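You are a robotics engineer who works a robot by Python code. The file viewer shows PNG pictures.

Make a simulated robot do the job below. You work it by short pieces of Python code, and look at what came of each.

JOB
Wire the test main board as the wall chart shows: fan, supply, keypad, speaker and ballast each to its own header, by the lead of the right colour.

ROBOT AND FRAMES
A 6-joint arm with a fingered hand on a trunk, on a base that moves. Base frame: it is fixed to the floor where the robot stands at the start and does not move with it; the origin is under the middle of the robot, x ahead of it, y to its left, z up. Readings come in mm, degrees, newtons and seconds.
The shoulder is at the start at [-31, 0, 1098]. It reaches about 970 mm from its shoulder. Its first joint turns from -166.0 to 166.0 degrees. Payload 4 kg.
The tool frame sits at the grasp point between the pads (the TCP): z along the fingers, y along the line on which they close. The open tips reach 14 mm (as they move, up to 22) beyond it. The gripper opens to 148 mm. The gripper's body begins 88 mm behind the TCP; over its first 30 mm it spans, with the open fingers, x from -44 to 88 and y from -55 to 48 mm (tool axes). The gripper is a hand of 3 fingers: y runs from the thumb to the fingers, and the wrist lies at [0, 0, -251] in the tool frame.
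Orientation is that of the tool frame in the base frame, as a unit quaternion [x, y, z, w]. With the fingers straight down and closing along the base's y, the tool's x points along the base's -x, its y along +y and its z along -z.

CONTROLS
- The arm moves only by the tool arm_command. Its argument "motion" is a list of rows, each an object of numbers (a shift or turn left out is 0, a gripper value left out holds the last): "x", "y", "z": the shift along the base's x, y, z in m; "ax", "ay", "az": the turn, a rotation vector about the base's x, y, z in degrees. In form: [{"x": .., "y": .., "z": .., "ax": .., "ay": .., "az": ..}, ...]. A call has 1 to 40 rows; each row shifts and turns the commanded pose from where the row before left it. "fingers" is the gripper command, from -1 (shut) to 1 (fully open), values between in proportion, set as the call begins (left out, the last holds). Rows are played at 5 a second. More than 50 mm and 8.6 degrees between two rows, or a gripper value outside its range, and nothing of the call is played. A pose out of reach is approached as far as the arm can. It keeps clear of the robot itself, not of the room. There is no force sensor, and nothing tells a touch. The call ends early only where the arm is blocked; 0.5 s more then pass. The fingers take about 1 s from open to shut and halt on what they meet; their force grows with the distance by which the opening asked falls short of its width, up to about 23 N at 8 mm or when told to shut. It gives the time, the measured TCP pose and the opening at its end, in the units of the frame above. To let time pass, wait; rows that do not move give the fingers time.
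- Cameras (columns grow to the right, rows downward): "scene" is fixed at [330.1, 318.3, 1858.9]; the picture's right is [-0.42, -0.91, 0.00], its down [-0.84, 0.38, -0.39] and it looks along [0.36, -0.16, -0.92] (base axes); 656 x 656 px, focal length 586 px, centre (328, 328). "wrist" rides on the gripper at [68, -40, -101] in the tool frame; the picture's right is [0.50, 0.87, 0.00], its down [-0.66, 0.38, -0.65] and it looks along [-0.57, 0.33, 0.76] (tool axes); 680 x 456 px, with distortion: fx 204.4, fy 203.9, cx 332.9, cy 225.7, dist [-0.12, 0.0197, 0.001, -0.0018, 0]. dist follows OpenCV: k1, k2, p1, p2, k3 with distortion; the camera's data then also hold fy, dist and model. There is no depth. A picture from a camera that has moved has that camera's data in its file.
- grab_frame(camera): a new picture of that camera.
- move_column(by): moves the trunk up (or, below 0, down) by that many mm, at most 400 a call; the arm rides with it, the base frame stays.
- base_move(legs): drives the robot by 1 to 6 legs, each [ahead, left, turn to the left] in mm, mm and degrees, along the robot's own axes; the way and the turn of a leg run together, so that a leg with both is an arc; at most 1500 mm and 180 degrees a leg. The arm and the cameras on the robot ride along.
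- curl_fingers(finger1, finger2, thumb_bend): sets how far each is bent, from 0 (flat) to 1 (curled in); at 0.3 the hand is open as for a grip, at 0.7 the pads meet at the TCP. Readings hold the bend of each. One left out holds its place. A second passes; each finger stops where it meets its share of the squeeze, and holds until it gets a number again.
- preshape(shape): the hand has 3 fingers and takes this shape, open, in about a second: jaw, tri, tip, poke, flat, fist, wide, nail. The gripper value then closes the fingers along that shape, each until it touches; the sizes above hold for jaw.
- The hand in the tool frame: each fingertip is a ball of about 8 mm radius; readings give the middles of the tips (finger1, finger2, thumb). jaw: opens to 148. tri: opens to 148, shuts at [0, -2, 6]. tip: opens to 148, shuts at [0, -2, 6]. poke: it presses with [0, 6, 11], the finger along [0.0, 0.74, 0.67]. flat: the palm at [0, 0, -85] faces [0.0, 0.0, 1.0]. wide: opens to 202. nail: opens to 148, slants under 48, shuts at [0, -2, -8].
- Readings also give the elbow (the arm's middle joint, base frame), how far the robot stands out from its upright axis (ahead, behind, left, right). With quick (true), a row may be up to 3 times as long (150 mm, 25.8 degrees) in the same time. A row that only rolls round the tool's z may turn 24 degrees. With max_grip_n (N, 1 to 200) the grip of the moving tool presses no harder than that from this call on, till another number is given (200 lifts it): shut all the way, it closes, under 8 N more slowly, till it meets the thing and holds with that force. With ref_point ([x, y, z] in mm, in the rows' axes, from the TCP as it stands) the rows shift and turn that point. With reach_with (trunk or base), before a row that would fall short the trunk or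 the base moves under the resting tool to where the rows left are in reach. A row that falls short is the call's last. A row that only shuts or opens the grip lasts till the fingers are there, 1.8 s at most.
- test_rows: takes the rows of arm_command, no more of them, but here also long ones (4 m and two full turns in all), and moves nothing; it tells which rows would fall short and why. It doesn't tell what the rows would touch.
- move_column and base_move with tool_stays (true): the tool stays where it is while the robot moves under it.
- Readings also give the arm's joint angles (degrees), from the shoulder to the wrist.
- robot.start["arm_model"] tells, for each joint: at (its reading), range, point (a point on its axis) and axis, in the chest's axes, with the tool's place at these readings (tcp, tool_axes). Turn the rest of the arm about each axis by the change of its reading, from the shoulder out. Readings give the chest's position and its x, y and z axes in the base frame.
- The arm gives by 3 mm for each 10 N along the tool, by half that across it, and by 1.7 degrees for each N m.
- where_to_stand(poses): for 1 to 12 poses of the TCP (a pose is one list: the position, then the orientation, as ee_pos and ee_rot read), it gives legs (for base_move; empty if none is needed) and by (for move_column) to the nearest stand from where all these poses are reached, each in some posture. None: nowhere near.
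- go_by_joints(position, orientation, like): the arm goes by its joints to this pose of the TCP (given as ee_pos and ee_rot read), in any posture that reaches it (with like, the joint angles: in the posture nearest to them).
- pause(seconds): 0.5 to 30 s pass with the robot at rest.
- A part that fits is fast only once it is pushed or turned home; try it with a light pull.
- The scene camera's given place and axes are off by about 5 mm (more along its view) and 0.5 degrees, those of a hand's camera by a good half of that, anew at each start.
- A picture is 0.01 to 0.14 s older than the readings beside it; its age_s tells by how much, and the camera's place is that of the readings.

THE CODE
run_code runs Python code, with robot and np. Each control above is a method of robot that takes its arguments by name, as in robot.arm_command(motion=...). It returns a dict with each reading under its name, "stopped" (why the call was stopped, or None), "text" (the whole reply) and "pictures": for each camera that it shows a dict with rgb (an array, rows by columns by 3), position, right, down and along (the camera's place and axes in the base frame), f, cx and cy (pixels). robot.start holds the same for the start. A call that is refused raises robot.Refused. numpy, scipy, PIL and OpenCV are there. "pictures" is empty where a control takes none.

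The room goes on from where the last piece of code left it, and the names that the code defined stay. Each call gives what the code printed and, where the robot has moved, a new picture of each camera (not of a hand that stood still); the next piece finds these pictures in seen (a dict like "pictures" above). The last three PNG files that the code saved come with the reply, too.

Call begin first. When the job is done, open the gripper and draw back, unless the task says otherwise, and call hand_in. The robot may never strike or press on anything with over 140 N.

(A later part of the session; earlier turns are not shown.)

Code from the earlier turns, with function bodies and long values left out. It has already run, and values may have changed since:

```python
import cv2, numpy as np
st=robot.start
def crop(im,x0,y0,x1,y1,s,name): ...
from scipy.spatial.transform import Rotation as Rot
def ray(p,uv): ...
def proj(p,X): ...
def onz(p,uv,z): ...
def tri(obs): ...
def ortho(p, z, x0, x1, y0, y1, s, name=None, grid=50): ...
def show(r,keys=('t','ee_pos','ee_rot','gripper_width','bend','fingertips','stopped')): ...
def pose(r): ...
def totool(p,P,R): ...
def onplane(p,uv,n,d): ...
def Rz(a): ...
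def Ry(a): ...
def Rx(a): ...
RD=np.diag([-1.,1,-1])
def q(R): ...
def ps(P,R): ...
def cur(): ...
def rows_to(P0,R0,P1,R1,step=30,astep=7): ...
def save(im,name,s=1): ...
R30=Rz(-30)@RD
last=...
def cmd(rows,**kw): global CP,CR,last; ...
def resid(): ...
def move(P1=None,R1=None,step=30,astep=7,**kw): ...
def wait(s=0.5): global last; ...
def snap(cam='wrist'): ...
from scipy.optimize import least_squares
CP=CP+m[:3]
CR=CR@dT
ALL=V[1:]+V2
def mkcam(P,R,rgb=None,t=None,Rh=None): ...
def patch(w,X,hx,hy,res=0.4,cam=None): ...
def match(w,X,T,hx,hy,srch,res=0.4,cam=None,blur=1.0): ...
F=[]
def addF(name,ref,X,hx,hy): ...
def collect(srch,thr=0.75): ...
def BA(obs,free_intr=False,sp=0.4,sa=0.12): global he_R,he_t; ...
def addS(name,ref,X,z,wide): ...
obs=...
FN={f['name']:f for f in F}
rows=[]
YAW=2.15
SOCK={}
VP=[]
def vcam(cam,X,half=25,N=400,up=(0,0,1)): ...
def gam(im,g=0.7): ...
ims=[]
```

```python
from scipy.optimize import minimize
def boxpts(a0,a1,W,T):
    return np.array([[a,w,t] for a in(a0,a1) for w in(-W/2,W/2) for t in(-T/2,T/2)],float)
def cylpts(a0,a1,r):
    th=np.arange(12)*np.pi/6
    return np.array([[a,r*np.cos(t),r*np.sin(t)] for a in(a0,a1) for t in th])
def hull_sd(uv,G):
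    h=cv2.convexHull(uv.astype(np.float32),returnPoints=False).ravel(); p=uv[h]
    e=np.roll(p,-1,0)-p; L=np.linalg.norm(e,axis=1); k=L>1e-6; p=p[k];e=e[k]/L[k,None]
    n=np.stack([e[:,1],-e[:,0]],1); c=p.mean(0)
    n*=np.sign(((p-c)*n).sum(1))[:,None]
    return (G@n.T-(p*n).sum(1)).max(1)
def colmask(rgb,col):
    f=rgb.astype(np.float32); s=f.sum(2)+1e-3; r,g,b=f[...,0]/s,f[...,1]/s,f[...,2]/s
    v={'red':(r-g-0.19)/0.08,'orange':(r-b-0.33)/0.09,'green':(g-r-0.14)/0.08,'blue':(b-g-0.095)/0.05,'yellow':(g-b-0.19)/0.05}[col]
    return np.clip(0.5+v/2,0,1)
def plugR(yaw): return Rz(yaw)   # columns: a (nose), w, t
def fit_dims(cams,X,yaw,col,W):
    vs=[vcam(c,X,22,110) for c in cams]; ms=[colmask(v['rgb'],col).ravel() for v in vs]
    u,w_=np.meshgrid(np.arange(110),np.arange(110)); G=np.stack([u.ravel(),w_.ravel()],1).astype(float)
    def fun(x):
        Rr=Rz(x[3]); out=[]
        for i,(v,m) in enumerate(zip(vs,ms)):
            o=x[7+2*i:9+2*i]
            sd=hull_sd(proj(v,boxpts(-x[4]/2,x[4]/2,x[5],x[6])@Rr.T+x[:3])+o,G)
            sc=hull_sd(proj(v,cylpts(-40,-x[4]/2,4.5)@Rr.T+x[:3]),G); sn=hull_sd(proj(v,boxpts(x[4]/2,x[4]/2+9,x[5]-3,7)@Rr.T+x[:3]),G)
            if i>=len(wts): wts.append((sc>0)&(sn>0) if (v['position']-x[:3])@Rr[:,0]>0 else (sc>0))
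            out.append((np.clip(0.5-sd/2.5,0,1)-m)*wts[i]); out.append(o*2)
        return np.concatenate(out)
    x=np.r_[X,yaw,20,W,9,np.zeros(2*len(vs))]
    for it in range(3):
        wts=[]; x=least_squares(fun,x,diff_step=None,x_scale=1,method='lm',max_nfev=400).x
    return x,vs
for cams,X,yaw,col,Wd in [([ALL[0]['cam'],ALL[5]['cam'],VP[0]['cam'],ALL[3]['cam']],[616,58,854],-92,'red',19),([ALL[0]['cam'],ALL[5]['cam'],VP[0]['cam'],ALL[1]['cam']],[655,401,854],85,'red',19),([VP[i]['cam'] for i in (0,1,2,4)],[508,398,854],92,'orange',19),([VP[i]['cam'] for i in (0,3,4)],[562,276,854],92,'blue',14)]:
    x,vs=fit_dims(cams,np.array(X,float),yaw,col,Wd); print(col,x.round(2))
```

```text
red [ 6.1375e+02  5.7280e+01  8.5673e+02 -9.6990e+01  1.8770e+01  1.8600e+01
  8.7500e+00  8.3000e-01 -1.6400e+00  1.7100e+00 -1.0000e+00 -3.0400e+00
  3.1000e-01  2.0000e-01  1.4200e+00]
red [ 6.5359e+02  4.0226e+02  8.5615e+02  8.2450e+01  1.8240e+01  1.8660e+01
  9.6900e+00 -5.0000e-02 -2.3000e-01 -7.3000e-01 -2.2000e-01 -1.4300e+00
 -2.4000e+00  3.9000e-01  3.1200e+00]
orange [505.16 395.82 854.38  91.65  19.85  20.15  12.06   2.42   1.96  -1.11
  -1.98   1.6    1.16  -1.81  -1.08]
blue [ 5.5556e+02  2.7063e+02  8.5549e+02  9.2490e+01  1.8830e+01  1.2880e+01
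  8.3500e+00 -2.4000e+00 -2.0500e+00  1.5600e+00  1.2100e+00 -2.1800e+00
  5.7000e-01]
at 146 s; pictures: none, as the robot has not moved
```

```python
from scipy.ndimage import map_coordinates, gaussian_filter1d
DIM={'w':dict(L=19.5,W=19,T=9.5,NL=8,NW=13.5,NT=5.5),'n':dict(L=19.5,W=14,T=9.5,NL=8,NW=8.5,NT=5.5)}
KIND=dict(red='w',orange='w',green='w',blue='n',yellow='n')
def boxes(d): return [(np.array([-d['L']/2,-d['W']/2,-d['T']/2]),np.array([d['L']/2,d['W']/2,d['T']/2])),(np.array([d['L']/2,-d['NW']/2,-d['NT']/2]),np.array([d['L']/2+d['NL'],d['NW']/2,d['NT']/2])),(np.array([-d['L']/2-14,-3.2,-3.2]),np.array([-d['L']/2,3.2,3.2]))]
def hitbox(p,o,lo,hi,eps=0.05):
    dd=o-p
    with np.errstate(divide='ignore',invalid='ignore'):
        t0=(lo+eps-p)/dd;t1=(hi-eps-p)/dd
    tn=np.minimum(t0,t1).max(1);tf=np.maximum(t0,t1).min(1)
    return (tf>np.maximum(tn,0))&(tn<1)
def samples(d,o,step=0.8):
    # returns (box, unit coords, edge axis, silhouette) of visible edge samples; o = camera in the plug frame
    B=boxes(d); out=[]
    for bi in (0,1):
        lo,hi=B[bi]
        for ax in range(3):
            i,j=[k for k in range(3) if k!=ax]
            for si in (0,1):
                for sj in (0,1):
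                    if bi==1 and ((i==0 and si==0) or (j==0 and sj==0)): continue
                    vi=(o[i]>hi[i]) if si else (o[i]<lo[i]); vj=(o[j]>hi[j]) if sj else (o[j]<lo[j])
                    if not(vi or vj): continue
                    Ln=hi[ax]-lo[ax]; n=max(2,int((Ln-2.4)/step)); 
                    for s in np.linspace(1.2/Ln,1-1.2/Ln,n):
                        u=np.zeros(3);u[ax]=s;u[i]=si;u[j]=sj
                        out.append([bi,*u,ax,vi!=vj])
    S=np.array(out,float); p=spts(d,S); keep=np.ones(len(S),bool)
    for bi in range(3): keep&=~hitbox(p,o,*B[bi])
    return S[keep]
def spts(d,S):
    B=boxes(d); lo=np.array([B[int(b)][0] for b in S[:,0]]);hi=np.array([B[int(b)][1] for b in S[:,0]])
    return lo+(hi-lo)*S[:,1:4]
def is_col(c,col):
    c=np.asarray(c,float); s=c.sum(-1)+1e-3; r,g,b=c[...,0]/s,c[...,1]/s,c[...,2]/s
    if col=='white': return (abs(r-b)<0.075)&(abs(g-r)<0.025)&(r>b-0.02)&(s>170)
    return {'red':r-g>0.17,'orange':(r-b>0.3)&(r-g>0.17),'green':(g-r>0.15)&(g-b>0.08),'blue':(b-g>0.10),'yellow':(g-b>0.19)&(r-g<0.1)}[col]
def measure(cam,X,Rp,col,d,rng):
    o=Rp.T@(np.array(cam['position'])-X); S=samples(d,o); S=S[S[:,5]>0]
    p=spts(d,S); uv=proj(cam,p@Rp.T+X); e=np.eye(3)[S[:,4].astype(int)]
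    tv=proj(cam,(p+0.5*e)@Rp.T+X)-uv; tl=np.linalg.norm(tv,axis=1); tv/=tl[:,None]; n=np.stack([tv[:,1],-tv[:,0]],1)
    B=boxes(d); cen=np.array([(B[int(b)][0]+B[int(b)][1])/2 for b in S[:,0]]); cen=cen+e*((p-cen)*e).sum(1,keepdims=True)
    n*=np.sign(((uv-proj(cam,cen@Rp.T+X))*n).sum(1))[:,None]
    pxmm=cam['f']/np.linalg.norm(o); st=0.2; K=int((rng*pxmm+2.2)/st); s=np.arange(-K,K+1)*st
    Q=uv[:,None,:]+n[:,None,:]*s[None,:,None]; img=cam['rgb'].astype(np.float32)
    prof=np.stack([sum(map_coordinates(img[...,c],[Q[...,1]+k*tv[:,1:2],Q[...,0]+k*tv[:,0:1]],order=1,cval=0) for k in(-0.7,0,0.7))/3 for c in range(3)],-1)
    g=np.linalg.norm(gaussian_filter1d(prof,2.5,axis=1,order=1),axis=2)/st
    res=[];m=9
    for k in range(len(S)):
        if not(3<uv[k,0]<cam['rgb'].shape[1]-4 and 3<uv[k,1]<cam['rgb'].shape[0]-4): continue
        c=col if S[k,0]==0 else 'white'; ok=is_col(prof[k],c); best=None
        for i in range(m,len(s)-m):
            if g[k,i]>=g[k,i-1] and g[k,i]>g[k,i+1] and g[k,i]>5 and ok[i-m] and not ok[i+m]:
                cc=prof[k,i+m]; ss=cc.sum()+1e-3
                if (cc[2]-cc[0])/ss>0.06 and not(col=='blue' and c=='white' and is_col(cc,'blue')): continue   # a finger lies outside: may be an occluding edge
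                sc=g[k,i]*np.exp(-(s[i]/(rng*pxmm))**2)
                if best is None or sc>best[0]: best=(sc,s[i]+st*0.5*(g[k,i-1]-g[k,i+1])/(g[k,i-1]-2*g[k,i]+g[k,i+1]))
        if best: res.append((k,best[1]))
    if not res: return S[:0],uv[:0],n[:0],pxmm
    k=np.array([a for a,b in res]);off=np.array([b for a,b in res])
    return S[k],uv[k]+n[k]*off[:,None],n[k],pxmm
def draw_plug(v,X,Rp,d,c=(255,255,0),im=None):
    im=v['rgb'].copy() if im is None else im
    o=Rp.T@(np.array(v['position'])-X); S=samples(d,o,0.5)
    for u in proj(v,spts(d,S)@Rp.T+X): cv2.circle(im,(int(round(u[0]*4)),int(round(u[1]*4))),3,c,-1,cv2.LINE_AA,2)
    return im
def fit_dims2(items,kind):
    d=dict(DIM[kind]); keys=list(d)
    x=np.r_[[d[k] for k in keys],850.4,np.concatenate([np.r_[X[:2],yaw,np.zeros(2*len(cams))] for cams,X,yaw,col in items])]
    def unpack(x):
        d=dict(zip(keys,x[:6])); i=7; out=[]
        for cams,_,_,col in items:
            for j,c in enumerate(cams):
                off=x[i+3+2*j:i+5+2*j]; out.append((c,np.r_[x[i:i+2]+off,x[6]+d['T']/2],Rz(x[i+2]),col,off))
            i+=3+2*len(cams)
        return d,out
    for rng in (3,2,1.2,0.8,0.8):
        d,U=unpack(x); M=[measure(c,X,Rp,col,d,rng) for c,X,Rp,col,off in U]
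        def fun(x):
            d,U=unpack(x); out=[]
            for (c,X,Rp,col,off),(S,uv,n,k) in zip(U,M):
                if len(S): out.append(((proj(c,spts(d,S)@Rp.T+X)-uv)*n).sum(1)/0.3)
                out.append(off/0.5)
            out.append([(x[6]-850.5)/0.5]); return np.concatenate(out)
        s=least_squares(fun,x,loss='soft_l1'); x=s.x
    d,U=unpack(x); print({k:round(v,2) for k,v in d.items()},x[6].round(2),np.sqrt((s.fun**2).mean())*0.3)
    ims=[]
    for c,X,Rp,col,off in U:
        v=vcam(c,X,20,300); v['rgb']=gam(v['rgb']); ims.append(draw_plug(v,X,Rp,d))
    return d,U,ims
def tile(ims,n=5):
    ims=list(ims)
    while len(ims)%n: ims.append(ims[0]*0)
    return np.vstack([np.hstack(ims[i:i+n]) for i in range(0,len(ims),n)])
dw,U,ims=fit_dims2([([ALL[0]['cam'],ALL[5]['cam'],VP[0]['cam'],ALL[3]['cam']],[614,57,854],-92,'red'),([ALL[0]['cam'],ALL[5]['cam'],VP[0]['cam']],[654,402,854],85,'red'),([VP[i]['cam'] for i in (0,1,2,4)],[505,396,854],92,'orange'),([VP[i]['cam'] for i in (1,2,3)],[470,335,854],92,'green')],'w')
for u in U: print(u[3],u[1].round(1),np.degrees(np.arctan2(u[2][1,0],u[2][0,0])).round(1))
save(tile(ims),'a.png')
dn,U,ims=fit_dims2([([VP[i]['cam'] for i in (0,3,4)],[556,271,854],92,'blue'),([ALL[5]['cam'],ALL[17]['cam']],[595,-5,854],-88,'yellow'),([VP[i]['cam'] for i in (0,1,3)],[587,344,854],92,'yellow')],'n')
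for u in U: print(u[3],u[1].round(1),np.degrees(np.arctan2(u[2][1,0],u[2][0,0])).round(1))
save(tile(ims),'b.png')
```

```text
{'L': np.float64(19.49), 'W': np.float64(18.6), 'T': np.float64(8.97), 'NL': np.float64(7.85), 'NW': np.float64(12.87), 'NT': np.float64(4.66)} 851.09 0.30708432480398573
red [613.2  56.  855.6] -97.0
red [613.2  56.2 855.6] -97.0
red [615.8  56.1 855.6] -97.0
red [613.4  56.5 855.6] -97.0
red [653.5 403.3 855.6] 83.0
red [653.3 403.3 855.6] 83.0
red [655.1 404.1 855.6] 83.0
orange [505.9 395.5 855.6] 92.9
orange [505.6 397.1 855.6] 92.9
orange [504.5 395.5 855.6] 92.9
orange [503.6 397.5 855.6] 92.9
green [470.5 336.8 855.6] 92.1
green [468.6 334.  855.6] 92.1
green [468.6 335.6 855.6] 92.1
{'L': np.float64(19.48), 'W': np.float64(12.58), 'T': np.float64(10.35), 'NL': np.float64(7.83), 'NW': np.float64(6.86), 'NT': np.float64(5.69)} 849.86 0.3591689623292109
blue [556.5 270.7 855. ] 92.6
blue [555.  270.3 855. ] 92.6
blue [555.4 271.2 855. ] 92.6
yellow [593.5  -5.7 855. ] -88.7
yellow [593.3  -6.2 855. ] -88.7
yellow [588.6 344.  855. ] 90.3
yellow [587.9 344.6 855. ] 90.3
yellow [587.3 344.  855. ] 90.3
at 146 s; pictures: a.png, b.png
```

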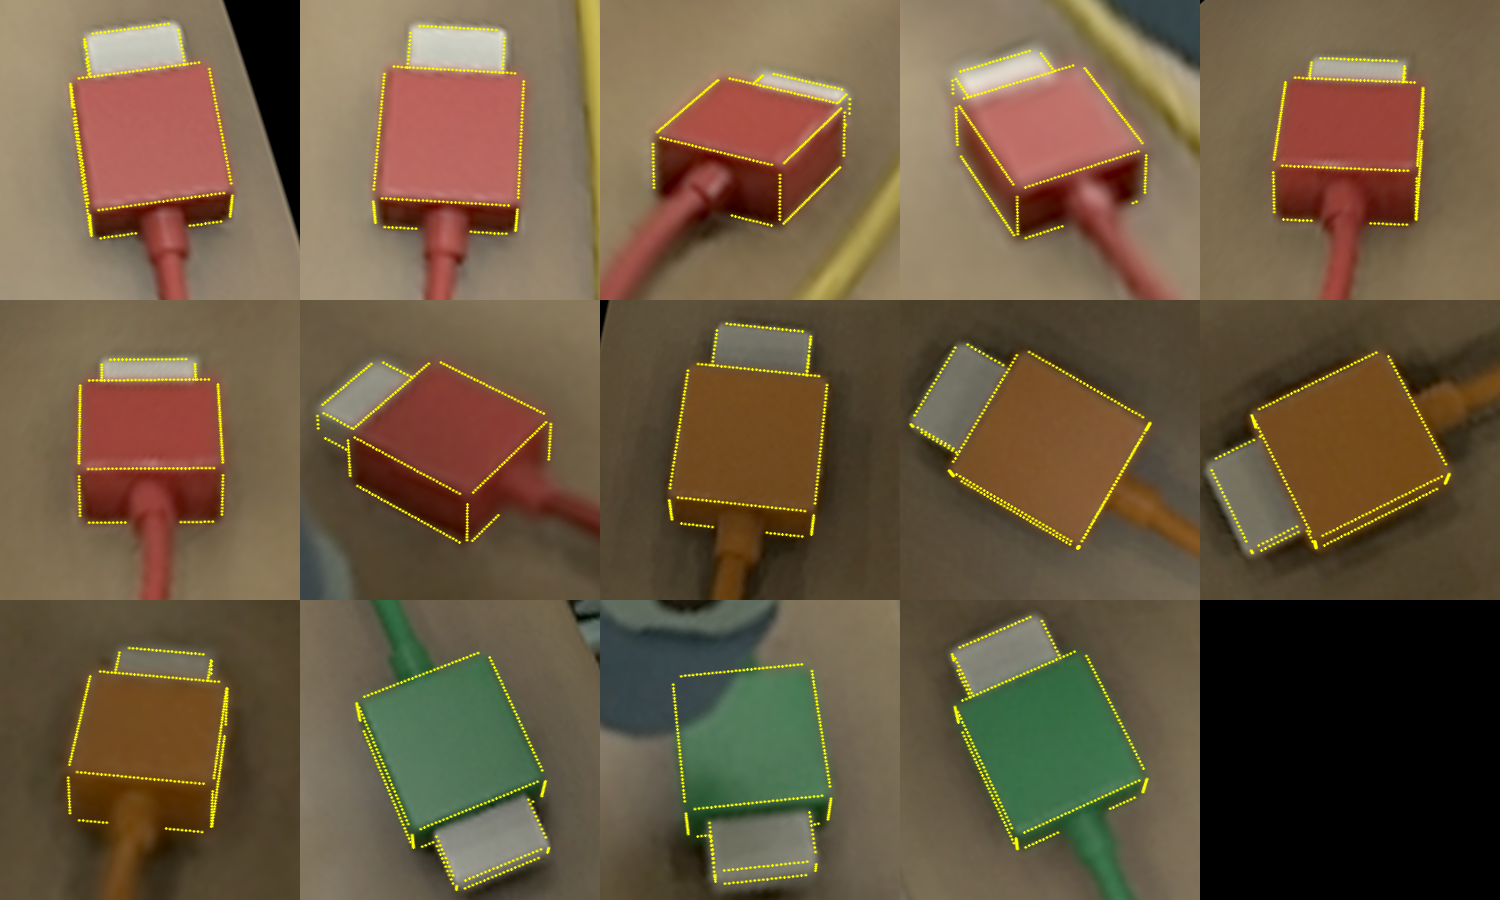

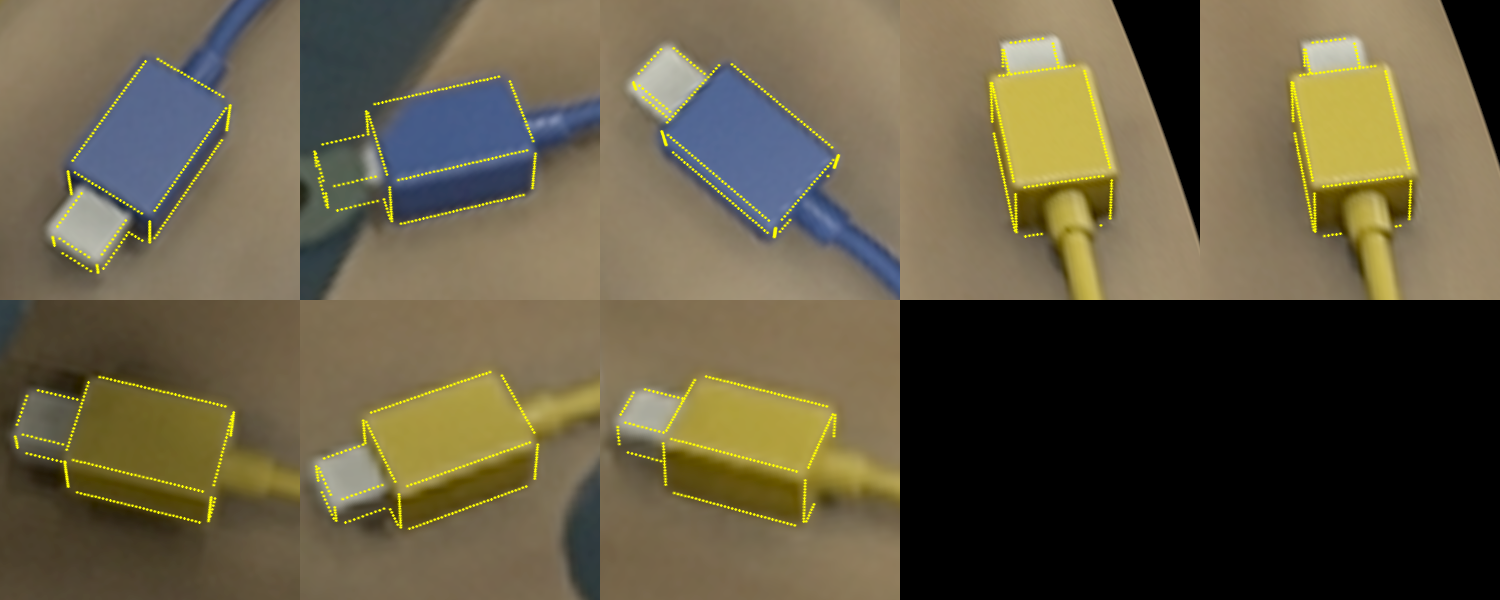

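```python
DIM['w']=dict(L=19.6,W=18.7,T=9.4,NL=7.9,NW=12.9,NT=4.8); DIM['n']=dict(L=19.6,W=13.7,T=9.4,NL=7.9,NW=7.9,NT=4.8)
TZ=850.6
print('left edge',onz(VP[2]['cam'],[(372,2),(500,105),(640,260)],TZ).round(0))
print('front edge',onz(VP[2]['cam'],[(290,2),(250,140)],TZ).round(0))
AM=st['arm_model']
def fk(j,r=None,all_=False):
    r=r or last
    C=np.array(r['chest position']);A=np.array(r['chest axes']).T
    Rr=np.eye(3);t=np.zeros(3);pts=[]
    for i in range(7):
        p=np.array(AM['point'][i]); pts.append(Rr@p+t)
        ax=np.array(AM['axis'][i])
        if not ax.any(): continue
        Q=Rot.from_rotvec(ax/np.linalg.norm(ax)*(j[i]-AM['at'][i]),degrees=True).as_matrix()
        t=t+Rr@(p-Q@p); Rr=Rr@Q
    P=C+A@(Rr@np.array(AM['tcp'])+t); Rt=A@Rr@np.array(AM['tool_axes']).T
    return (P,Rt,C+np.array(pts)@A.T) if all_ else (P,Rt)
print(fk(last['joint angles']),CP,CR)
def ik(P,R,j0=None):
    j0=np.array(last['joint angles'] if j0 is None else j0,float); idx=[0,1,3,4,5,6]
    def fun(x):
        j=j0.copy();j[idx]=x; p,Rr=fk(j); U,_,Vt=np.linalg.svd(Rr@R.T)
        return np.r_[p-P,200*Rot.from_matrix(U@Vt).as_rotvec()]
    s=least_squares(fun,j0[idx]); j=j0.copy();j[idx]=s.x
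    return j,np.linalg.norm(s.fun)
PHI=60
def Rgrip(phi):
    s,c=np.sin(np.radians(phi)),np.cos(np.radians(phi))
    return np.array([[0,-c,s],[-1,0,0],[0,-s,-c]]).T     # plug axes (a,w,t) in the tool frame
R_IN=Rz(YAW)@np.array([[0,0,-1],[0,-1,0],[-1,0,0.]]).T   # plug axes in a socket: a down, t to the robot
print(np.linalg.det(Rgrip(60)),np.linalg.det(R_IN))
def path_j(P0,R0,P1,R1,j0,n=8):
    rv=Rot.from_matrix(R1@R0.T).as_rotvec(); j=j0
    for s in np.linspace(0,1,n+1)[1:]:
        j,e=ik(P0+(P1-P0)*s,Rot.from_rotvec(rv*s).as_matrix()@R0,j)
    return j,e
jm,_=ik(np.array([600,150,950.]),Rz(-90)@RD,[-20,10,0,110,0,55,40]); print(jm.round(0))
for n,X,yaw in [('redR',[613,56],-97),('yelR',[593,-6],-89),('bluR',[570,-85],-88),('orR',[525,43],-88),('grR',[483,-15],-88),('redL',[654,403],83),('orL',[505,396],92),('grL',[469,335],92),('bluL',[556,271],92)]:
    Rt=Rz(yaw)@Rgrip(PHI).T
    j,e=path_j(np.array([600,150,950.]),Rz(-90)@RD,np.r_[X,865.],Rt,jm); print(n,j.round(0),round(e,1))
for n,X in SOCK.items():
    j,e=path_j(np.array([600,150,950.]),Rz(-90)@RD,X+[0,0,15],R_IN@Rgrip(PHI).T,jm); print(n,j.round(0),round(e,1))
```

```text
left edge [[478. 446. 851.]
 [588. 454. 851.]
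 [975. 466. 851.]]
front edge [[439. 424. 851.]
 [445. 336. 851.]]
(array([540.32270393, 329.16047463, 899.61804707]), array([[-0.64129767, -0.76720441,  0.00311238],
       [-0.76725098,  0.64130778, -0.00402746],
       [ 0.00107652, -0.00488742, -0.99989337]])) [540. 330. 900.] [[-6.42787610e-01 -7.66044443e-01  7.43243360e-17]
 [-7.66044443e-01  6.42787610e-01 -1.19126901e-16]
 [-1.30223381e-16  5.25090131e-17 -1.00000000e+00]]
1.0 0.9999999999999998
[-19.   9.   0. 124.  -5.  39.  23.]
redR [-30.  45.   0. 106. -48.  77. -15.] 0.0
yelR [-26.  40.   0. 121. -61.  69.  -9.] 0.0
bluR [-17.  37.   0. 131. -74.  63.  -3.] 0.0
orR [-38.  39.   0. 127. -54.  68.  -2.] 0.0
grR [-34.  38.   0. 139. -61.  62.   7.] 0.0
redL [-21.  41.   0. 116. 110.  51.  15.] 0.0
orL [-27.  37.   0. 136. 117.  57.  -3.] 0.0
grL [-19.  37.   0. 146. 114.  61. -12.] 0.0
bluL [ -5.  36.   0. 134.  92.  59.   1.] 0.0
POWER [-28.  24.   0. 121. -93.  16. 113.] 0.0
AUDIO [ -23.   22.    0.  124. -102.   14.  119.] 0.0
FAN [ -18.   21.    0.  126. -114.   11.  127.] 0.0
LAMP [ -13.   20.    0.  127. -130.    9.  139.] 0.0
KEYS [  -7.   20.    0.  128. -152.    8.  156.] 0.0
uFAN [-33.  41.   0.  87. -49.  26.  72.] 0.0
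uSUPPLY [-24.  36.   0.  98. -55.  17.  71.] 0.0
uKEYPAD [-14.  32.   0. 104. -55.  10.  64.] 0.0
uSPEAKER [ -3.  31.   0. 107. -17.   4.  17.] 0.0
uBALLAST [  8.  31.   0. 105.  49.   8. -56.] 0.0
at 146 s; pictures: none, as the robot has not moved
```

```python
move([640,150,990],Rz(-60)@RD)
def sync(n=4):
    # after a base move: re-read the commanded pose as the mean of several readings
    global CP,CR,last
    Ps=[];Rs=[]
    for i in range(n):
        for s in (1,-1):
            last=robot.arm_command(motion=[{'z':0.003*s}]); P,R=cur(); Ps.append(P-[0,0,3 if s>0 else 0]);Rs.append(R)
    CP=np.mean(Ps,0);CR=Rot.from_matrix(Rs).mean().as_matrix(); print('sync',CP.round(1),np.std(Ps,0).round(1))
move([700,150,1000])
last=robot.base_move(legs=[[-170,0,0]]); print(last['text']); sync()
move([640,130,960],Rz(-60)@RD)
def curl(f1=None,f2=None,th=None):
    global last
    kw={k:float(v) for k,v in dict(finger1=f1,finger2=f2,thumb_bend=th).items() if v is not None}
    last=robot.curl_fingers(**kw); return last
for b in (0.58,0.60,0.61,0.62,0.63,0.64,0.65,0.66,0.65,0.63,0.61):
    r=curl(b,b,0.6); print(b,r['bend'],r['fingertips'])
```

```text
t: 152.1
ee_pos: [531.5, 149.4, 999.0]
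ee_rot: [0.5, 0.866, -0.001, 0.001]
gripper_width: 58.5
shape: jaw
bend: [0.54, 0.54, 0.54]
fingertips: [[32.3, 18.8, 5.4], [-32.1, 17.9, 5.8], [0.3, -37.5, 6.1]]
joint angles: [-15.4, 15.5, 0.0, 102.5, -3.0, 53.5, -12.6]
elbow: [243.4, 60.6, 1420.2]
trunk travel left (down, up): [-250.0, 67.0]
robot x, y, heading: [93.8, 21.4, 0.4]
stands out: [508.0, 293.0, 346.0, 260.0]
chest position: [29.3, 23.6, 1103.7]
chest axes: [[0.9881, 0.0078, -0.1536], [-0.0079, 1.0, 0.0], [0.1536, 0.0012, 0.9881]]
sync [531.9 149.2 998. ] [1.  0.6 0.8]
0.58 [0.57, 0.57, 0.59] [[27.6, 16.0, 6.2], [-27.8, 15.2, 6.2], [-0.2, -26.6, 6.0]]
0.6 [0.6, 0.6, 0.59] [[23.5, 13.0, 6.3], [-23.1, 12.9, 5.4], [-0.2, -26.6, 6.0]]
0.61 [0.61, 0.61, 0.59] [[20.8, 11.8, 6.0], [-20.9, 11.9, 5.0], [-0.2, -26.6, 6.0]]
0.62 [0.62, 0.62, 0.59] [[19.6, 10.7, 5.7], [-20.9, 11.2, 6.7], [-0.2, -26.6, 6.0]]
0.63 [0.63, 0.63, 0.59] [[18.9, 9.9, 6.1], [-17.5, 10.3, 6.6], [-0.2, -26.6, 6.0]]
0.64 [0.64, 0.64, 0.59] [[17.0, 8.7, 5.9], [-15.9, 9.4, 5.8], [-0.2, -26.6, 6.0]]
0.65 [0.65, 0.65, 0.59] [[15.5, 8.7, 5.9], [-15.5, 10.0, 6.2], [-0.2, -26.6, 6.0]]
0.66 [0.66, 0.66, 0.59] [[13.3, 7.6, 6.4], [-13.7, 7.9, 5.6], [-0.2, -26.6, 6.0]]
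0.65 [0.65, 0.65, 0.59] [[15.1, 8.1, 6.2], [-15.7, 8.9, 6.2], [-0.2, -26.6, 6.0]]
0.63 [0.63, 0.63, 0.59] [[18.1, 9.4, 5.8], [-17.9, 11.1, 5.2], [-0.2, -26.6, 6.0]]
0.61 [0.61, 0.61, 0.59] [[20.8, 12.2, 6.2], [-21.4, 12.4, 5.9], [-0.2, -26.6, 6.0]]
at 168 s; pictures: scene, wrist
```

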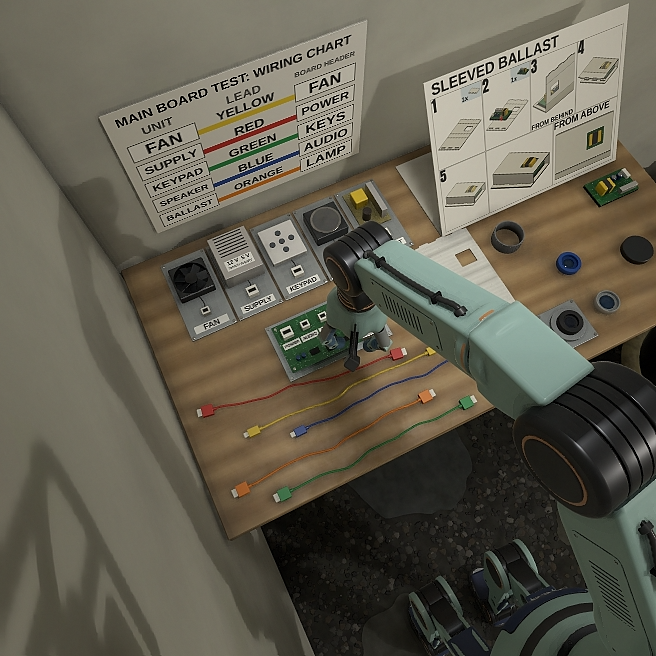

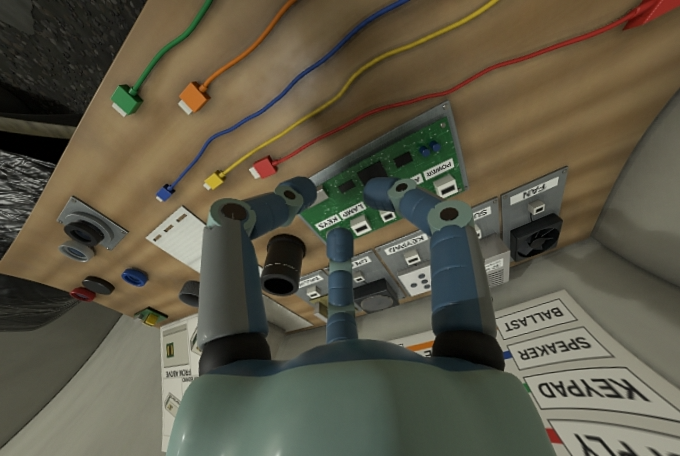

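```python
MASK_PALM=np.zeros((456,680),np.uint8)
for poly in [[(160,456),(190,365),(200,330),(380,335),(505,325),(525,365),(560,456)]]: cv2.fillPoly(MASK_PALM,[np.array(poly)],255)
for f in F:
    cam=ALL[f['ref']]['cam']; f['T'],_=patch(ALL[f['ref']],f['X'],f['hx'],f['hy'])
def prep(w):
    w['g']=cv2.cvtColor(w['rgb'],cv2.COLOR_RGB2GRAY).astype(np.float32)
    f=cv2.GaussianBlur(w['rgb'],(0,0),1).astype(np.float32); s=f.sum(2)+1e-3
    fing=((f[...,2]-f[...,0])/s>0.10)&(f[...,2]>f[...,1])
    w['mask']=np.maximum(MASK_PALM,255*cv2.morphologyEx(fing.astype(np.uint8),cv2.MORPH_OPEN,np.ones((3,3))))
    w['cam']=mkcam(w['CP'],w['CR'],w['rgb']); w['TP']=w['CP'].copy(); w['TR']=w['CR'].copy()
    return w
def loc(w,srch=6,skip=(),verbose=True,sa=0.25,sp=3):
    d=np.zeros(6)
    for sr,thr in ((srch,0.8),(2,0.85)):
        ob=[]
        for f in F:
            if f['name'] in skip or f.get('off'): continue
            if np.linalg.norm(f['X']-w['cam']['position'])>330: continue
            mm=match(w,f['X'],f['T'],f['hx'],f['hy'],sr)
            if mm and mm[1]>thr: ob.append((f['X'],mm[0],f['name']))
        if not ob:
            if verbose: print('no features')
            return w
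        X=np.array([o[0] for o in ob]);uv=np.array([o[1] for o in ob])
        mk=lambda d: mkcam(w['CP']+d[:3],Rot.from_rotvec(d[3:],degrees=True).as_matrix()@w['CR'],w['rgb'])
        s=least_squares(lambda d: np.r_[(proj(mk(d),X)-uv).ravel()/0.12,d[:3]/sp,d[3:]/sa],d,loss='soft_l1',f_scale=2,diff_step=None); d=s.x
        w['cam']=mk(d)
    w['d']=d; w['TP']=w['CP']+d[:3]; w['TR']=Rot.from_rotvec(d[3:],degrees=True).as_matrix()@w['CR']; w['nf']=len(ob)
    if verbose: print('loc',d.round(2),'n',len(ob),'rms %.2f'%np.sqrt(((proj(w['cam'],X)-uv)**2).mean()))
    return w
def look(do_loc=True,**kw):
    w=prep(snap())
    return loc(w,**kw) if do_loc else w
def fit_plug(cams,X,Rp,col,sig,rngs=(4,2.5,1.5,0.9,0.7),verbose=True):
    # sig: prior sigmas in the plug frame (a,w,t, rot a, rot w, rot t)
    if isinstance(cams,dict): cams=[cams]
    d=DIM[KIND[col]]; x=np.zeros(6); sig=np.array(sig,float)
    mk=lambda x:(X+Rp@x[:3],Rp@Rot.from_rotvec(x[3:],degrees=True).as_matrix())
    for rng in rngs:
        Xc,Rc=mk(x); M=[measure(c,Xc,Rc,col,d,rng) for c in cams]; PP=[spts(d,m[0]) if len(m[0]) else None for m in M]
        def fun(x):
            Xc,Rc=mk(x); out=[((proj(c,p@Rc.T+Xc)-m[1])*m[2]).sum(1)/(0.3*max(1,rng)) for c,m,p in zip(cams,M,PP) if p is not None]
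            return np.concatenate(out+[x/sig*2])
        s=least_squares(fun,x,loss=lambda z: np.vstack([np.r_[np.log1p(z[:-6]),z[-6:]],np.r_[1/(1+z[:-6]),np.ones(6)],np.r_[-1/(1+z[:-6])**2,np.zeros(6)]])); x=s.x
    n=sum(len(m[0]) for m in M)
    if verbose: print('plug fit',x.round(2),'n',n,'med px %.2f'%(np.median(np.abs(s.fun[:-6]))*0.3 if n else -1))
    return mk(x)
def yaw_of(Rp): return np.degrees(np.arctan2(Rp[1,0],Rp[0,0]))
def view_plug(cam,X,Rp,col,half=22,N=440,up=(0,0,1)):
    v=vcam(cam,X,half,N,up); v['rgb']=gam(v['rgb'],0.8); return np.hstack([v['rgb'],draw_plug(v,X,Rp,DIM[KIND[col]])])
FLAT=[5,5,0.05,0.1,0.1,10]
w=look()
PL={}
for n,col,X,yaw in [('redR','red',[613,56],-97),('yelR','yellow',[593,-6],-89),('bluR','blue',[568,-82],-88),('orR','orange',[522,46],-88),('grR','green',[481,-12],-88)]:
    PL[n]=fit_plug(w['cam'],np.r_[X,TZ+4.7],Rz(yaw),col,FLAT,rngs=(6,4,2.5,1.5,1)); print(n,PL[n][0].round(1),round(yaw_of(PL[n][1]),1))
PINCH={'w':np.array([0,10.1,6.]),'n':np.array([0,8.7,6.])}
def grasp_pose(X,Rp,col,a0=-3,h=8.3,phi=None):
    Rt=Rz(yaw_of(Rp))@Rgrip(PHI if phi is None else phi).T
    p=X+Rz(yaw_of(Rp))@[a0,0,0]; p[2]=TZ+h
    return p-Rt@PINCH[KIND[col]],Rt
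Pg,Rg=grasp_pose(*PL['yelR'],'yellow')
print(robot.test_rows(motion=rows_to(CP,CR,Pg+[0,0,70],Rg))['text'])
move([600,60,960],Rz(-20)@RD)
move(Pg+[0,0,70],Rg)
move(Pg+[0,0,25],Rg); wait()
w=look(); print(last['joint angles'])
X,Rp=fit_plug(w['cam'],*PL['yelR'],'yellow',FLAT); save(view_plug(w['cam'],X,Rp,'yellow',40),'a.png')
```

```text
loc [ 0.47  1.31  0.78  0.02 -0.    0.01] n 4 rms 0.03
plug fit [ 0.02 -0.3  -0.   -0.   -0.    0.22] n 110 med px 0.16
redR [612.7  56.  855.3] -96.8
plug fit [ 0.05 -0.27 -0.    0.01 -0.    0.65] n 70 med px 0.16
yelR [592.7  -6.1 855.3] -88.4
plug fit [-3.    0.8  -0.   -0.01  0.    0.21] n 81 med px 0.09
bluR [568.7 -79.  855.3] -87.8
plug fit [-0.01 -1.08 -0.   -0.   -0.    0.55] n 109 med px 0.07
orR [520.9  46.  855.3] -87.4
plug fit [ 2.16  1.48 -0.   -0.   -0.   -0.67] n 78 med px 0.10
grR [482.6 -14.1 855.3] -88.7
every row is in reach
fingertips at the last pose, as now bent (base frame): [[573.0, -1.0, 927.0], [615.0, 0.0, 927.0], [595.0, -20.0, 961.0]]
no features
[-19.1, 46.7, 0.0, 90.0, -60.4, 76.9, -33.2]
plug fit [-0.83  1.11 -0.    0.   -0.    0.37] n 50 med px 0.08
at 173 s; pictures: scene, wrist, a.png
```

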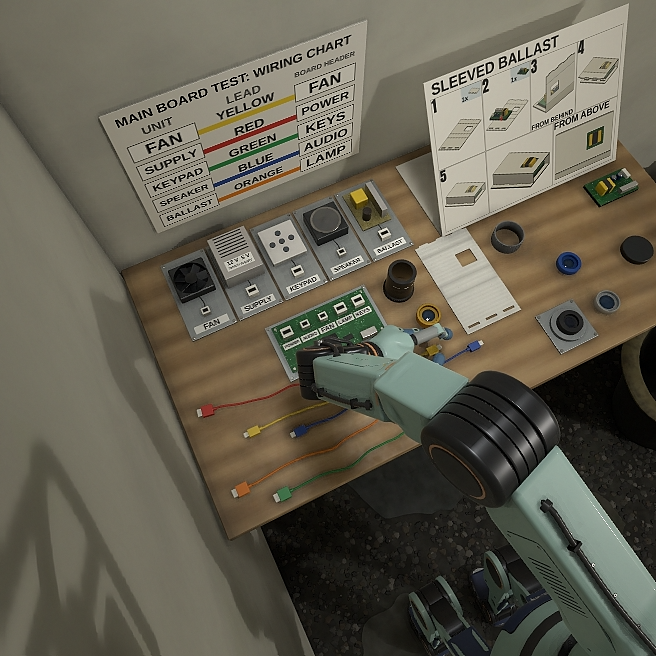

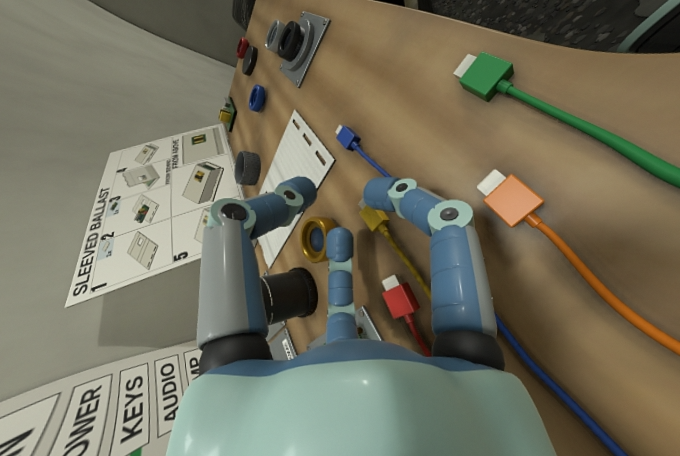

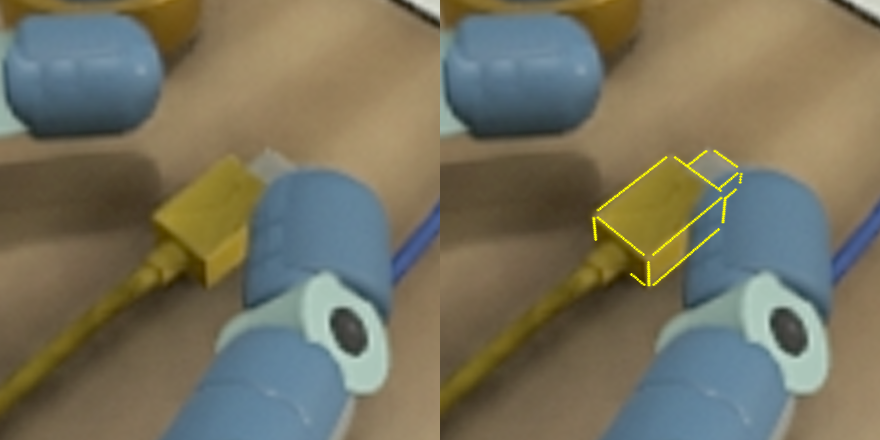

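```python
def tipcirc(v,im,c3,rad=8,col=(255,0,255)):
    o=np.array(v['position']);a=c3-o;D=np.linalg.norm(a);a/=D
    e1=np.cross(a,[0.3,0.5,0.8]);e1/=np.linalg.norm(e1);e2=np.cross(a,e1);th=np.linspace(0,2*np.pi,60)
    for u in proj(v,c3+rad/np.sqrt(1-(rad/D)**2)*(np.cos(th)[:,None]*e1+np.sin(th)[:,None]*e2)): cv2.circle(im,(int(u[0]),int(u[1])),1,col,-1)
def tipview(w,tips,half=40,N=700):
    c=mkcam(np.zeros(3),np.eye(3),w['rgb']); v=vcam(c,[0,0,0],half,N,up=(0,0,-1)); im=gam(v['rgb'],0.8).copy()
    for t in tips: tipcirc(v,im,np.array(t,float))
    return im
def rad(r): return [[0.866*r,0.5*r,6],[-0.866*r,0.5*r,6]]
save(np.hstack([tipview(w,rad(24.4)+[[0,-26.6,6]]),tipview(VP[2],rad(37.2)+[[0,-37.5,6]],50)]),'a.png')
```

```text
at 173 s; pictures: a.png
```

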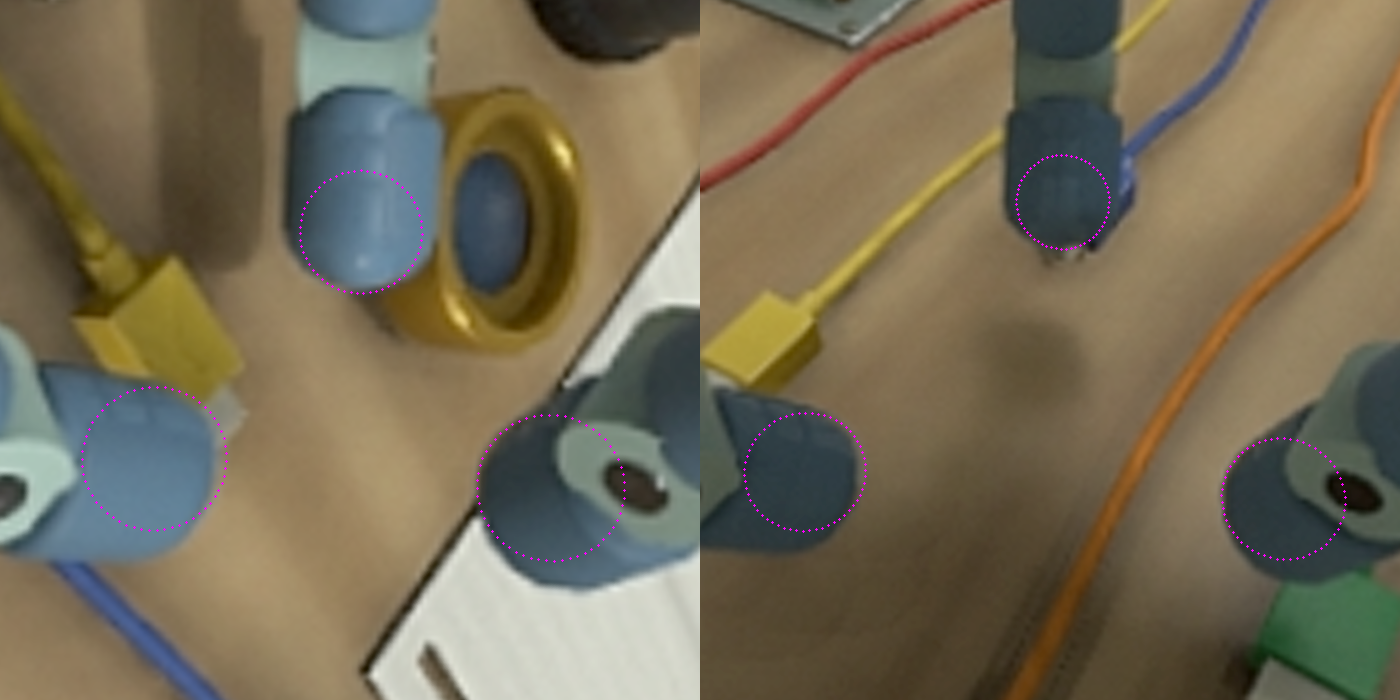

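```python
def shift(w0,w1,box):
    x0,y0,x1,y1=box
    T=w0['g'][y0:y1,x0:x1]; I=w1['g'][y0-8:y1+8,x0-8:x1+8]
    c=cv2.matchTemplate(I,T,cv2.TM_CCOEFF_NORMED); i,j=np.unravel_index(np.argmax(c[1:-1,1:-1]),(15,15)); i+=1;j+=1
    di=0.5*(c[i-1,j]-c[i+1,j])/(c[i-1,j]-2*c[i,j]+c[i+1,j]); dj=0.5*(c[i,j-1]-c[i,j+1])/(c[i,j-1]-2*c[i,j]+c[i,j+1])
    return np.array([j+dj-8,i+di-8]).round(2)
PL['yelR']=(X,Rp)
Pg,Rg=grasp_pose(X,Rp,'yellow',h=0)
curl(0.61,0.61,0.6)
move(Pg+[0,0,18],Rg,step=5); wait(); w0=look(False)
def camshift(w,names):
    out=[]
    for n in names:
        col={'gr':'green','or':'orange','re':'red','bl':'blue','ye':'yellow'}[n[:2]]
        X,Rp=fit_plug(w['cam'],*PL[n],col,[5,5,5,0.1,0.1,0.3],rngs=(3,1.5,0.8),verbose=False); out.append(PL[n][0]-X)
    return np.round(np.mean(out,0),2)
print(camshift(w0,['orR','grR']))
for h in (16,15,14,13,12):
    move(Pg+[0,0,h],Rg); wait(); w=look(False)
    print(h,shift(w0,w,(394,180,410,196)),camshift(w,['orR','grR']),last['fingertips'][:2])
save(tipview(w,rad(24.4)+[[0,-26.6,6]]),'a.png')
```

```text
[0.64 1.24 0.89]
16 [0.01 0.01] [1.21 0.63 0.73] [[20.8, 12.2, 6.2], [-21.4, 12.4, 5.9]]
15 [0.01 0.01] [1.17 0.62 1.63] [[20.8, 12.2, 6.2], [-21.4, 12.4, 5.9]]
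14 [-0.    0.01] [1.11 0.57 1.11] [[20.8, 12.2, 6.2], [-21.4, 12.4, 5.9]]
13 [-0.    0.01] [1.1  0.55 2.06] [[20.8, 12.2, 6.2], [-21.4, 12.4, 5.9]]
12 [-0.93 -0.22] [1.1  0.85 1.55] [[20.8, 12.2, 6.2], [-21.4, 12.4, 5.9]]
at 180 s; pictures: scene, wrist, a.png
```

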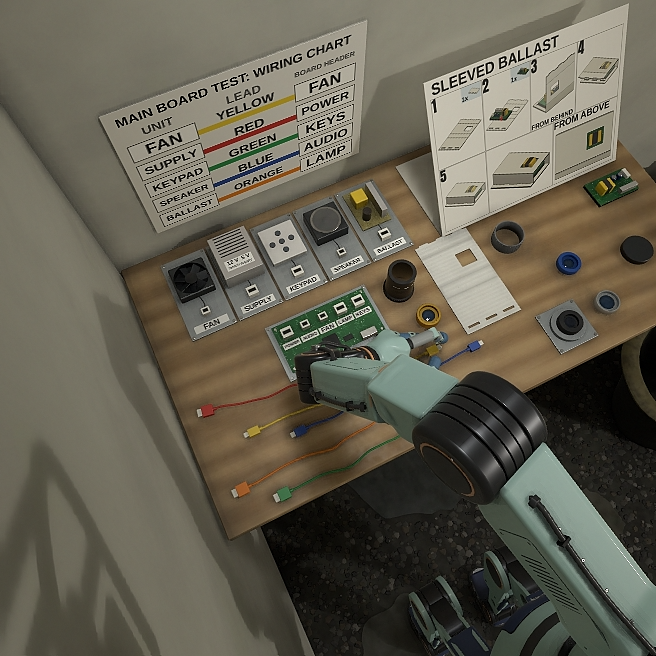

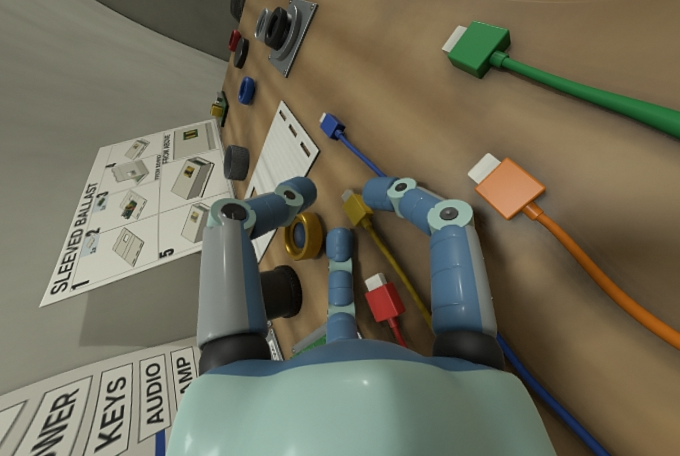

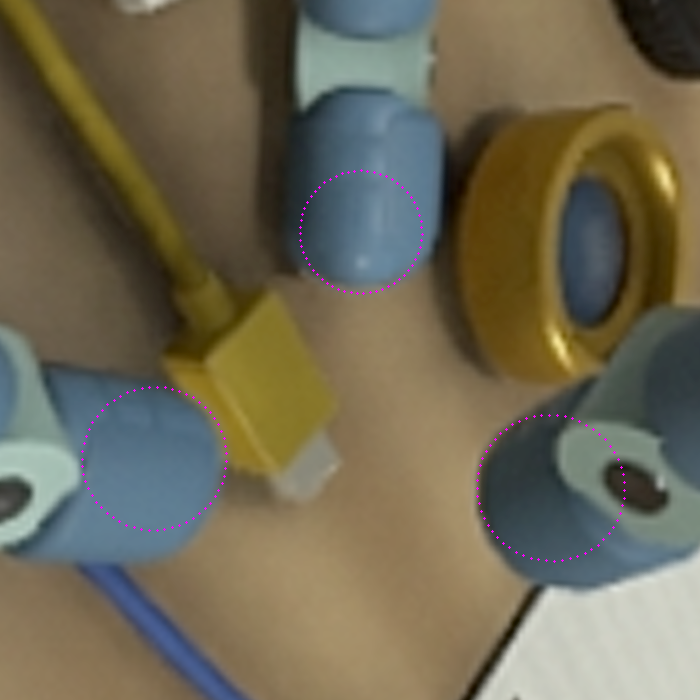

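```python
print(shift(w0,w,(325,226,355,256)))
move(Pg+[0,0,15],Rg); curl(0.63,0.63); wait(); w0=look(False)
print(fit_plug(w0['cam'],*PL['yelR'],'yellow',FLAT,rngs=(2,1,0.7))[0]-PL['yelR'][0])
for h in (13,12,11,10,9):
    move(Pg+[0,0,h],Rg); wait(); w=look(False)
    s1=shift(w0,w,(388,182,406,200));s2=shift(w0,w,(330,236,350,266))
    print(h,s1,s2,camshift(w,['orR','grR']),last['fingertips'][:2])
    if min(np.abs(s1).max(),np.abs(s2).max())>0.3: break
save(np.hstack([tipview(w0,rad(20.9)+[[0,-26.6,6]]),tipview(w,rad(20.9)+[[0,-26.6,6]])]),'a.png')
```

```text
[-0.07 -0.  ]
plug fit [ 0.19 -2.71 -0.   -0.   -0.   -0.2 ] n 53 med px 0.24
[-2.70104470e+00 -2.90416960e-01 -7.18001533e-04]
13 [ 0.01 -0.01] [ 0.05 -0.  ] [1.13 0.8  1.45] [[18.1, 9.7, 5.6], [-17.5, 10.5, 5.7]]
12 [-0.02 -0.05] [0.05 0.01] [1.12 0.76 1.46] [[18.1, 9.7, 5.6], [-17.5, 10.5, 5.7]]
11 [-0.98 -0.38] [0.06 0.  ] [0.86 0.42 1.27] [[18.1, 9.7, 5.6], [-17.5, 10.5, 5.7]]
10 [-0.81 -0.94] [0.06 0.01] [1.48 0.36 1.85] [[18.7, 8.6, 6.5], [-17.5, 10.5, 5.7]]
9 [-1.31 -1.19] [0.06 0.01] [1.32 0.52 2.28] [[18.7, 8.6, 6.5], [-17.5, 10.5, 5.7]]
at 187 s; pictures: scene, wrist, a.png
```

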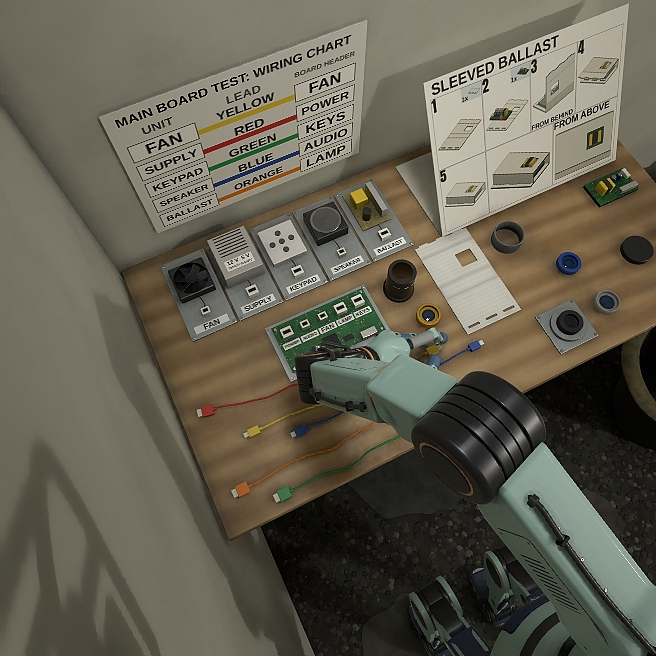

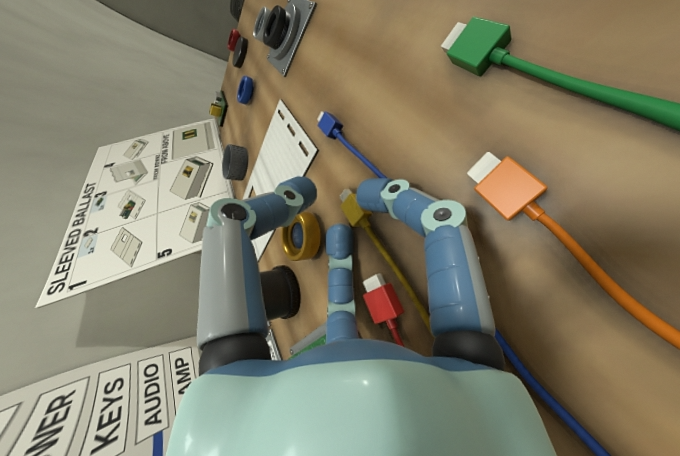

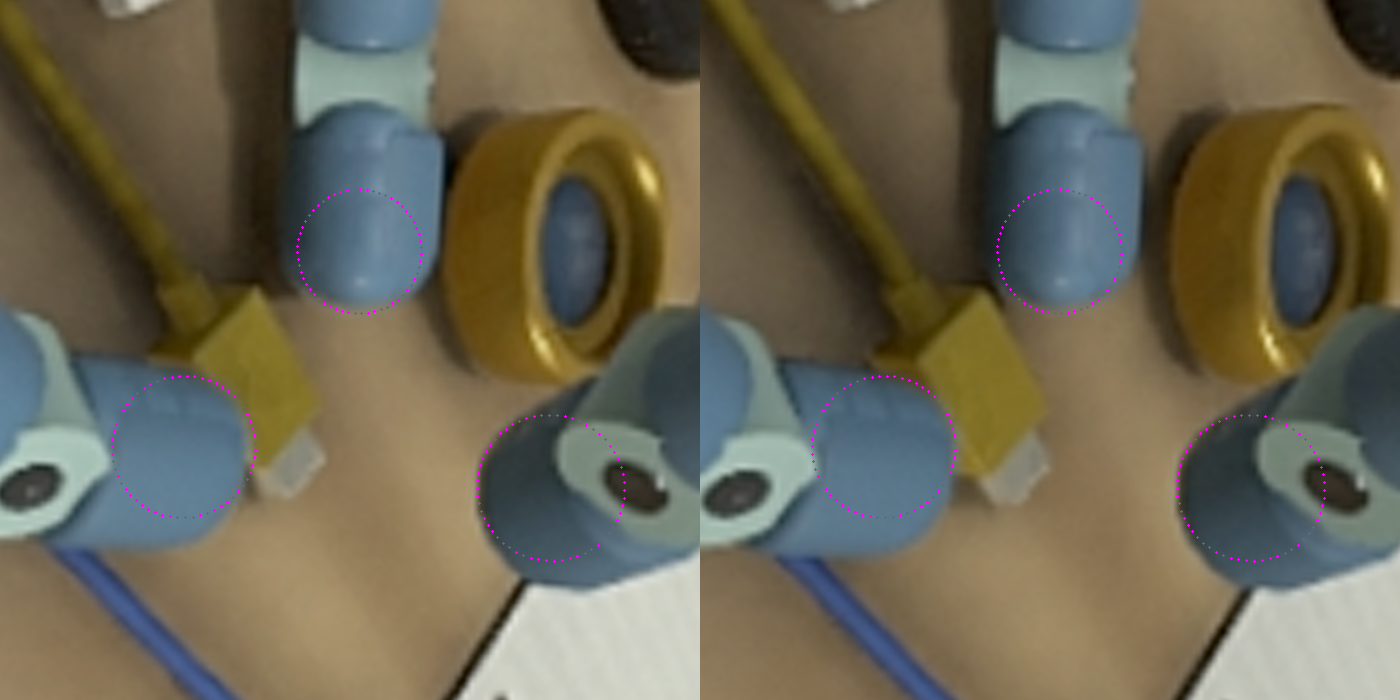

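```python
wl=w
move(Pg+[0,0,16],Rg); wait(); w=look(False)
cT=mkcam(np.zeros(3),np.eye(3),w0['rgb'])
er=np.array([0.866,0.5,0]);etn=np.array([-0.5,0.866,0])
def disc(im,uv,r=5):
    g=im[uv[1]-r:uv[1]+r+1,uv[0]-r:uv[0]+r+1]; m=g<(g.min()+g.max())/2; ys,xs=np.nonzero(m); return (uv[0]-r+xs.mean(),uv[1]-r+ys.mean())
for off in (-8,-9,-10):
    p=onplane(cT,[disc(w0['g'],(395,188)),disc(w0['g'],(444,215),8)],etn,off); print(off,np.stack([p@er,p[:,2]],1).round(1).tolist())
rs=np.arange(0,70,0.1);zs=np.arange(-60,25,0.1);Y,Z=np.meshgrid(rs,zs)
outs=[]
for off in (0,-8.5):
    PP=Y.ravel()[:,None]*er+off*etn+Z.ravel()[:,None]*[0,0,1]
    uv=proj(cT,PP).astype(np.float32); o=cv2.remap(w0['rgb'],uv[:,0].reshape(Y.shape),uv[:,1].reshape(Y.shape),cv2.INTER_CUBIC)
    for y in range(0,70,10):
        for z in range(-60,25,10): cv2.drawMarker(o,(y*10,(z+60)*10),(255,255,0) if z else (255,0,0),0,7,1)
    outs.append(o)
save(np.hstack(outs),'a.png')
X,Rp=fit_plug(w['cam'],*PL['yelR'],'yellow',FLAT,rngs=(1.5,1,0.7))
save(np.vstack([view_plug(w['cam'],X,Rp,'yellow',25),view_plug(w0['cam'],*PL['yelR'],'yellow',25)]),'b.png')
```

```text
-8 [[38.0, -9.3], [51.5, -40.3]]
-9 [[37.9, -10.7], [51.3, -41.2]]
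-10 [[37.9, -12.1], [51.1, -42.2]]
plug fit [-0.96 -1.6  -0.   -0.   -0.    2.46] n 23 med px 0.15
at 188 s; pictures: scene, wrist, a.png, b.png
```

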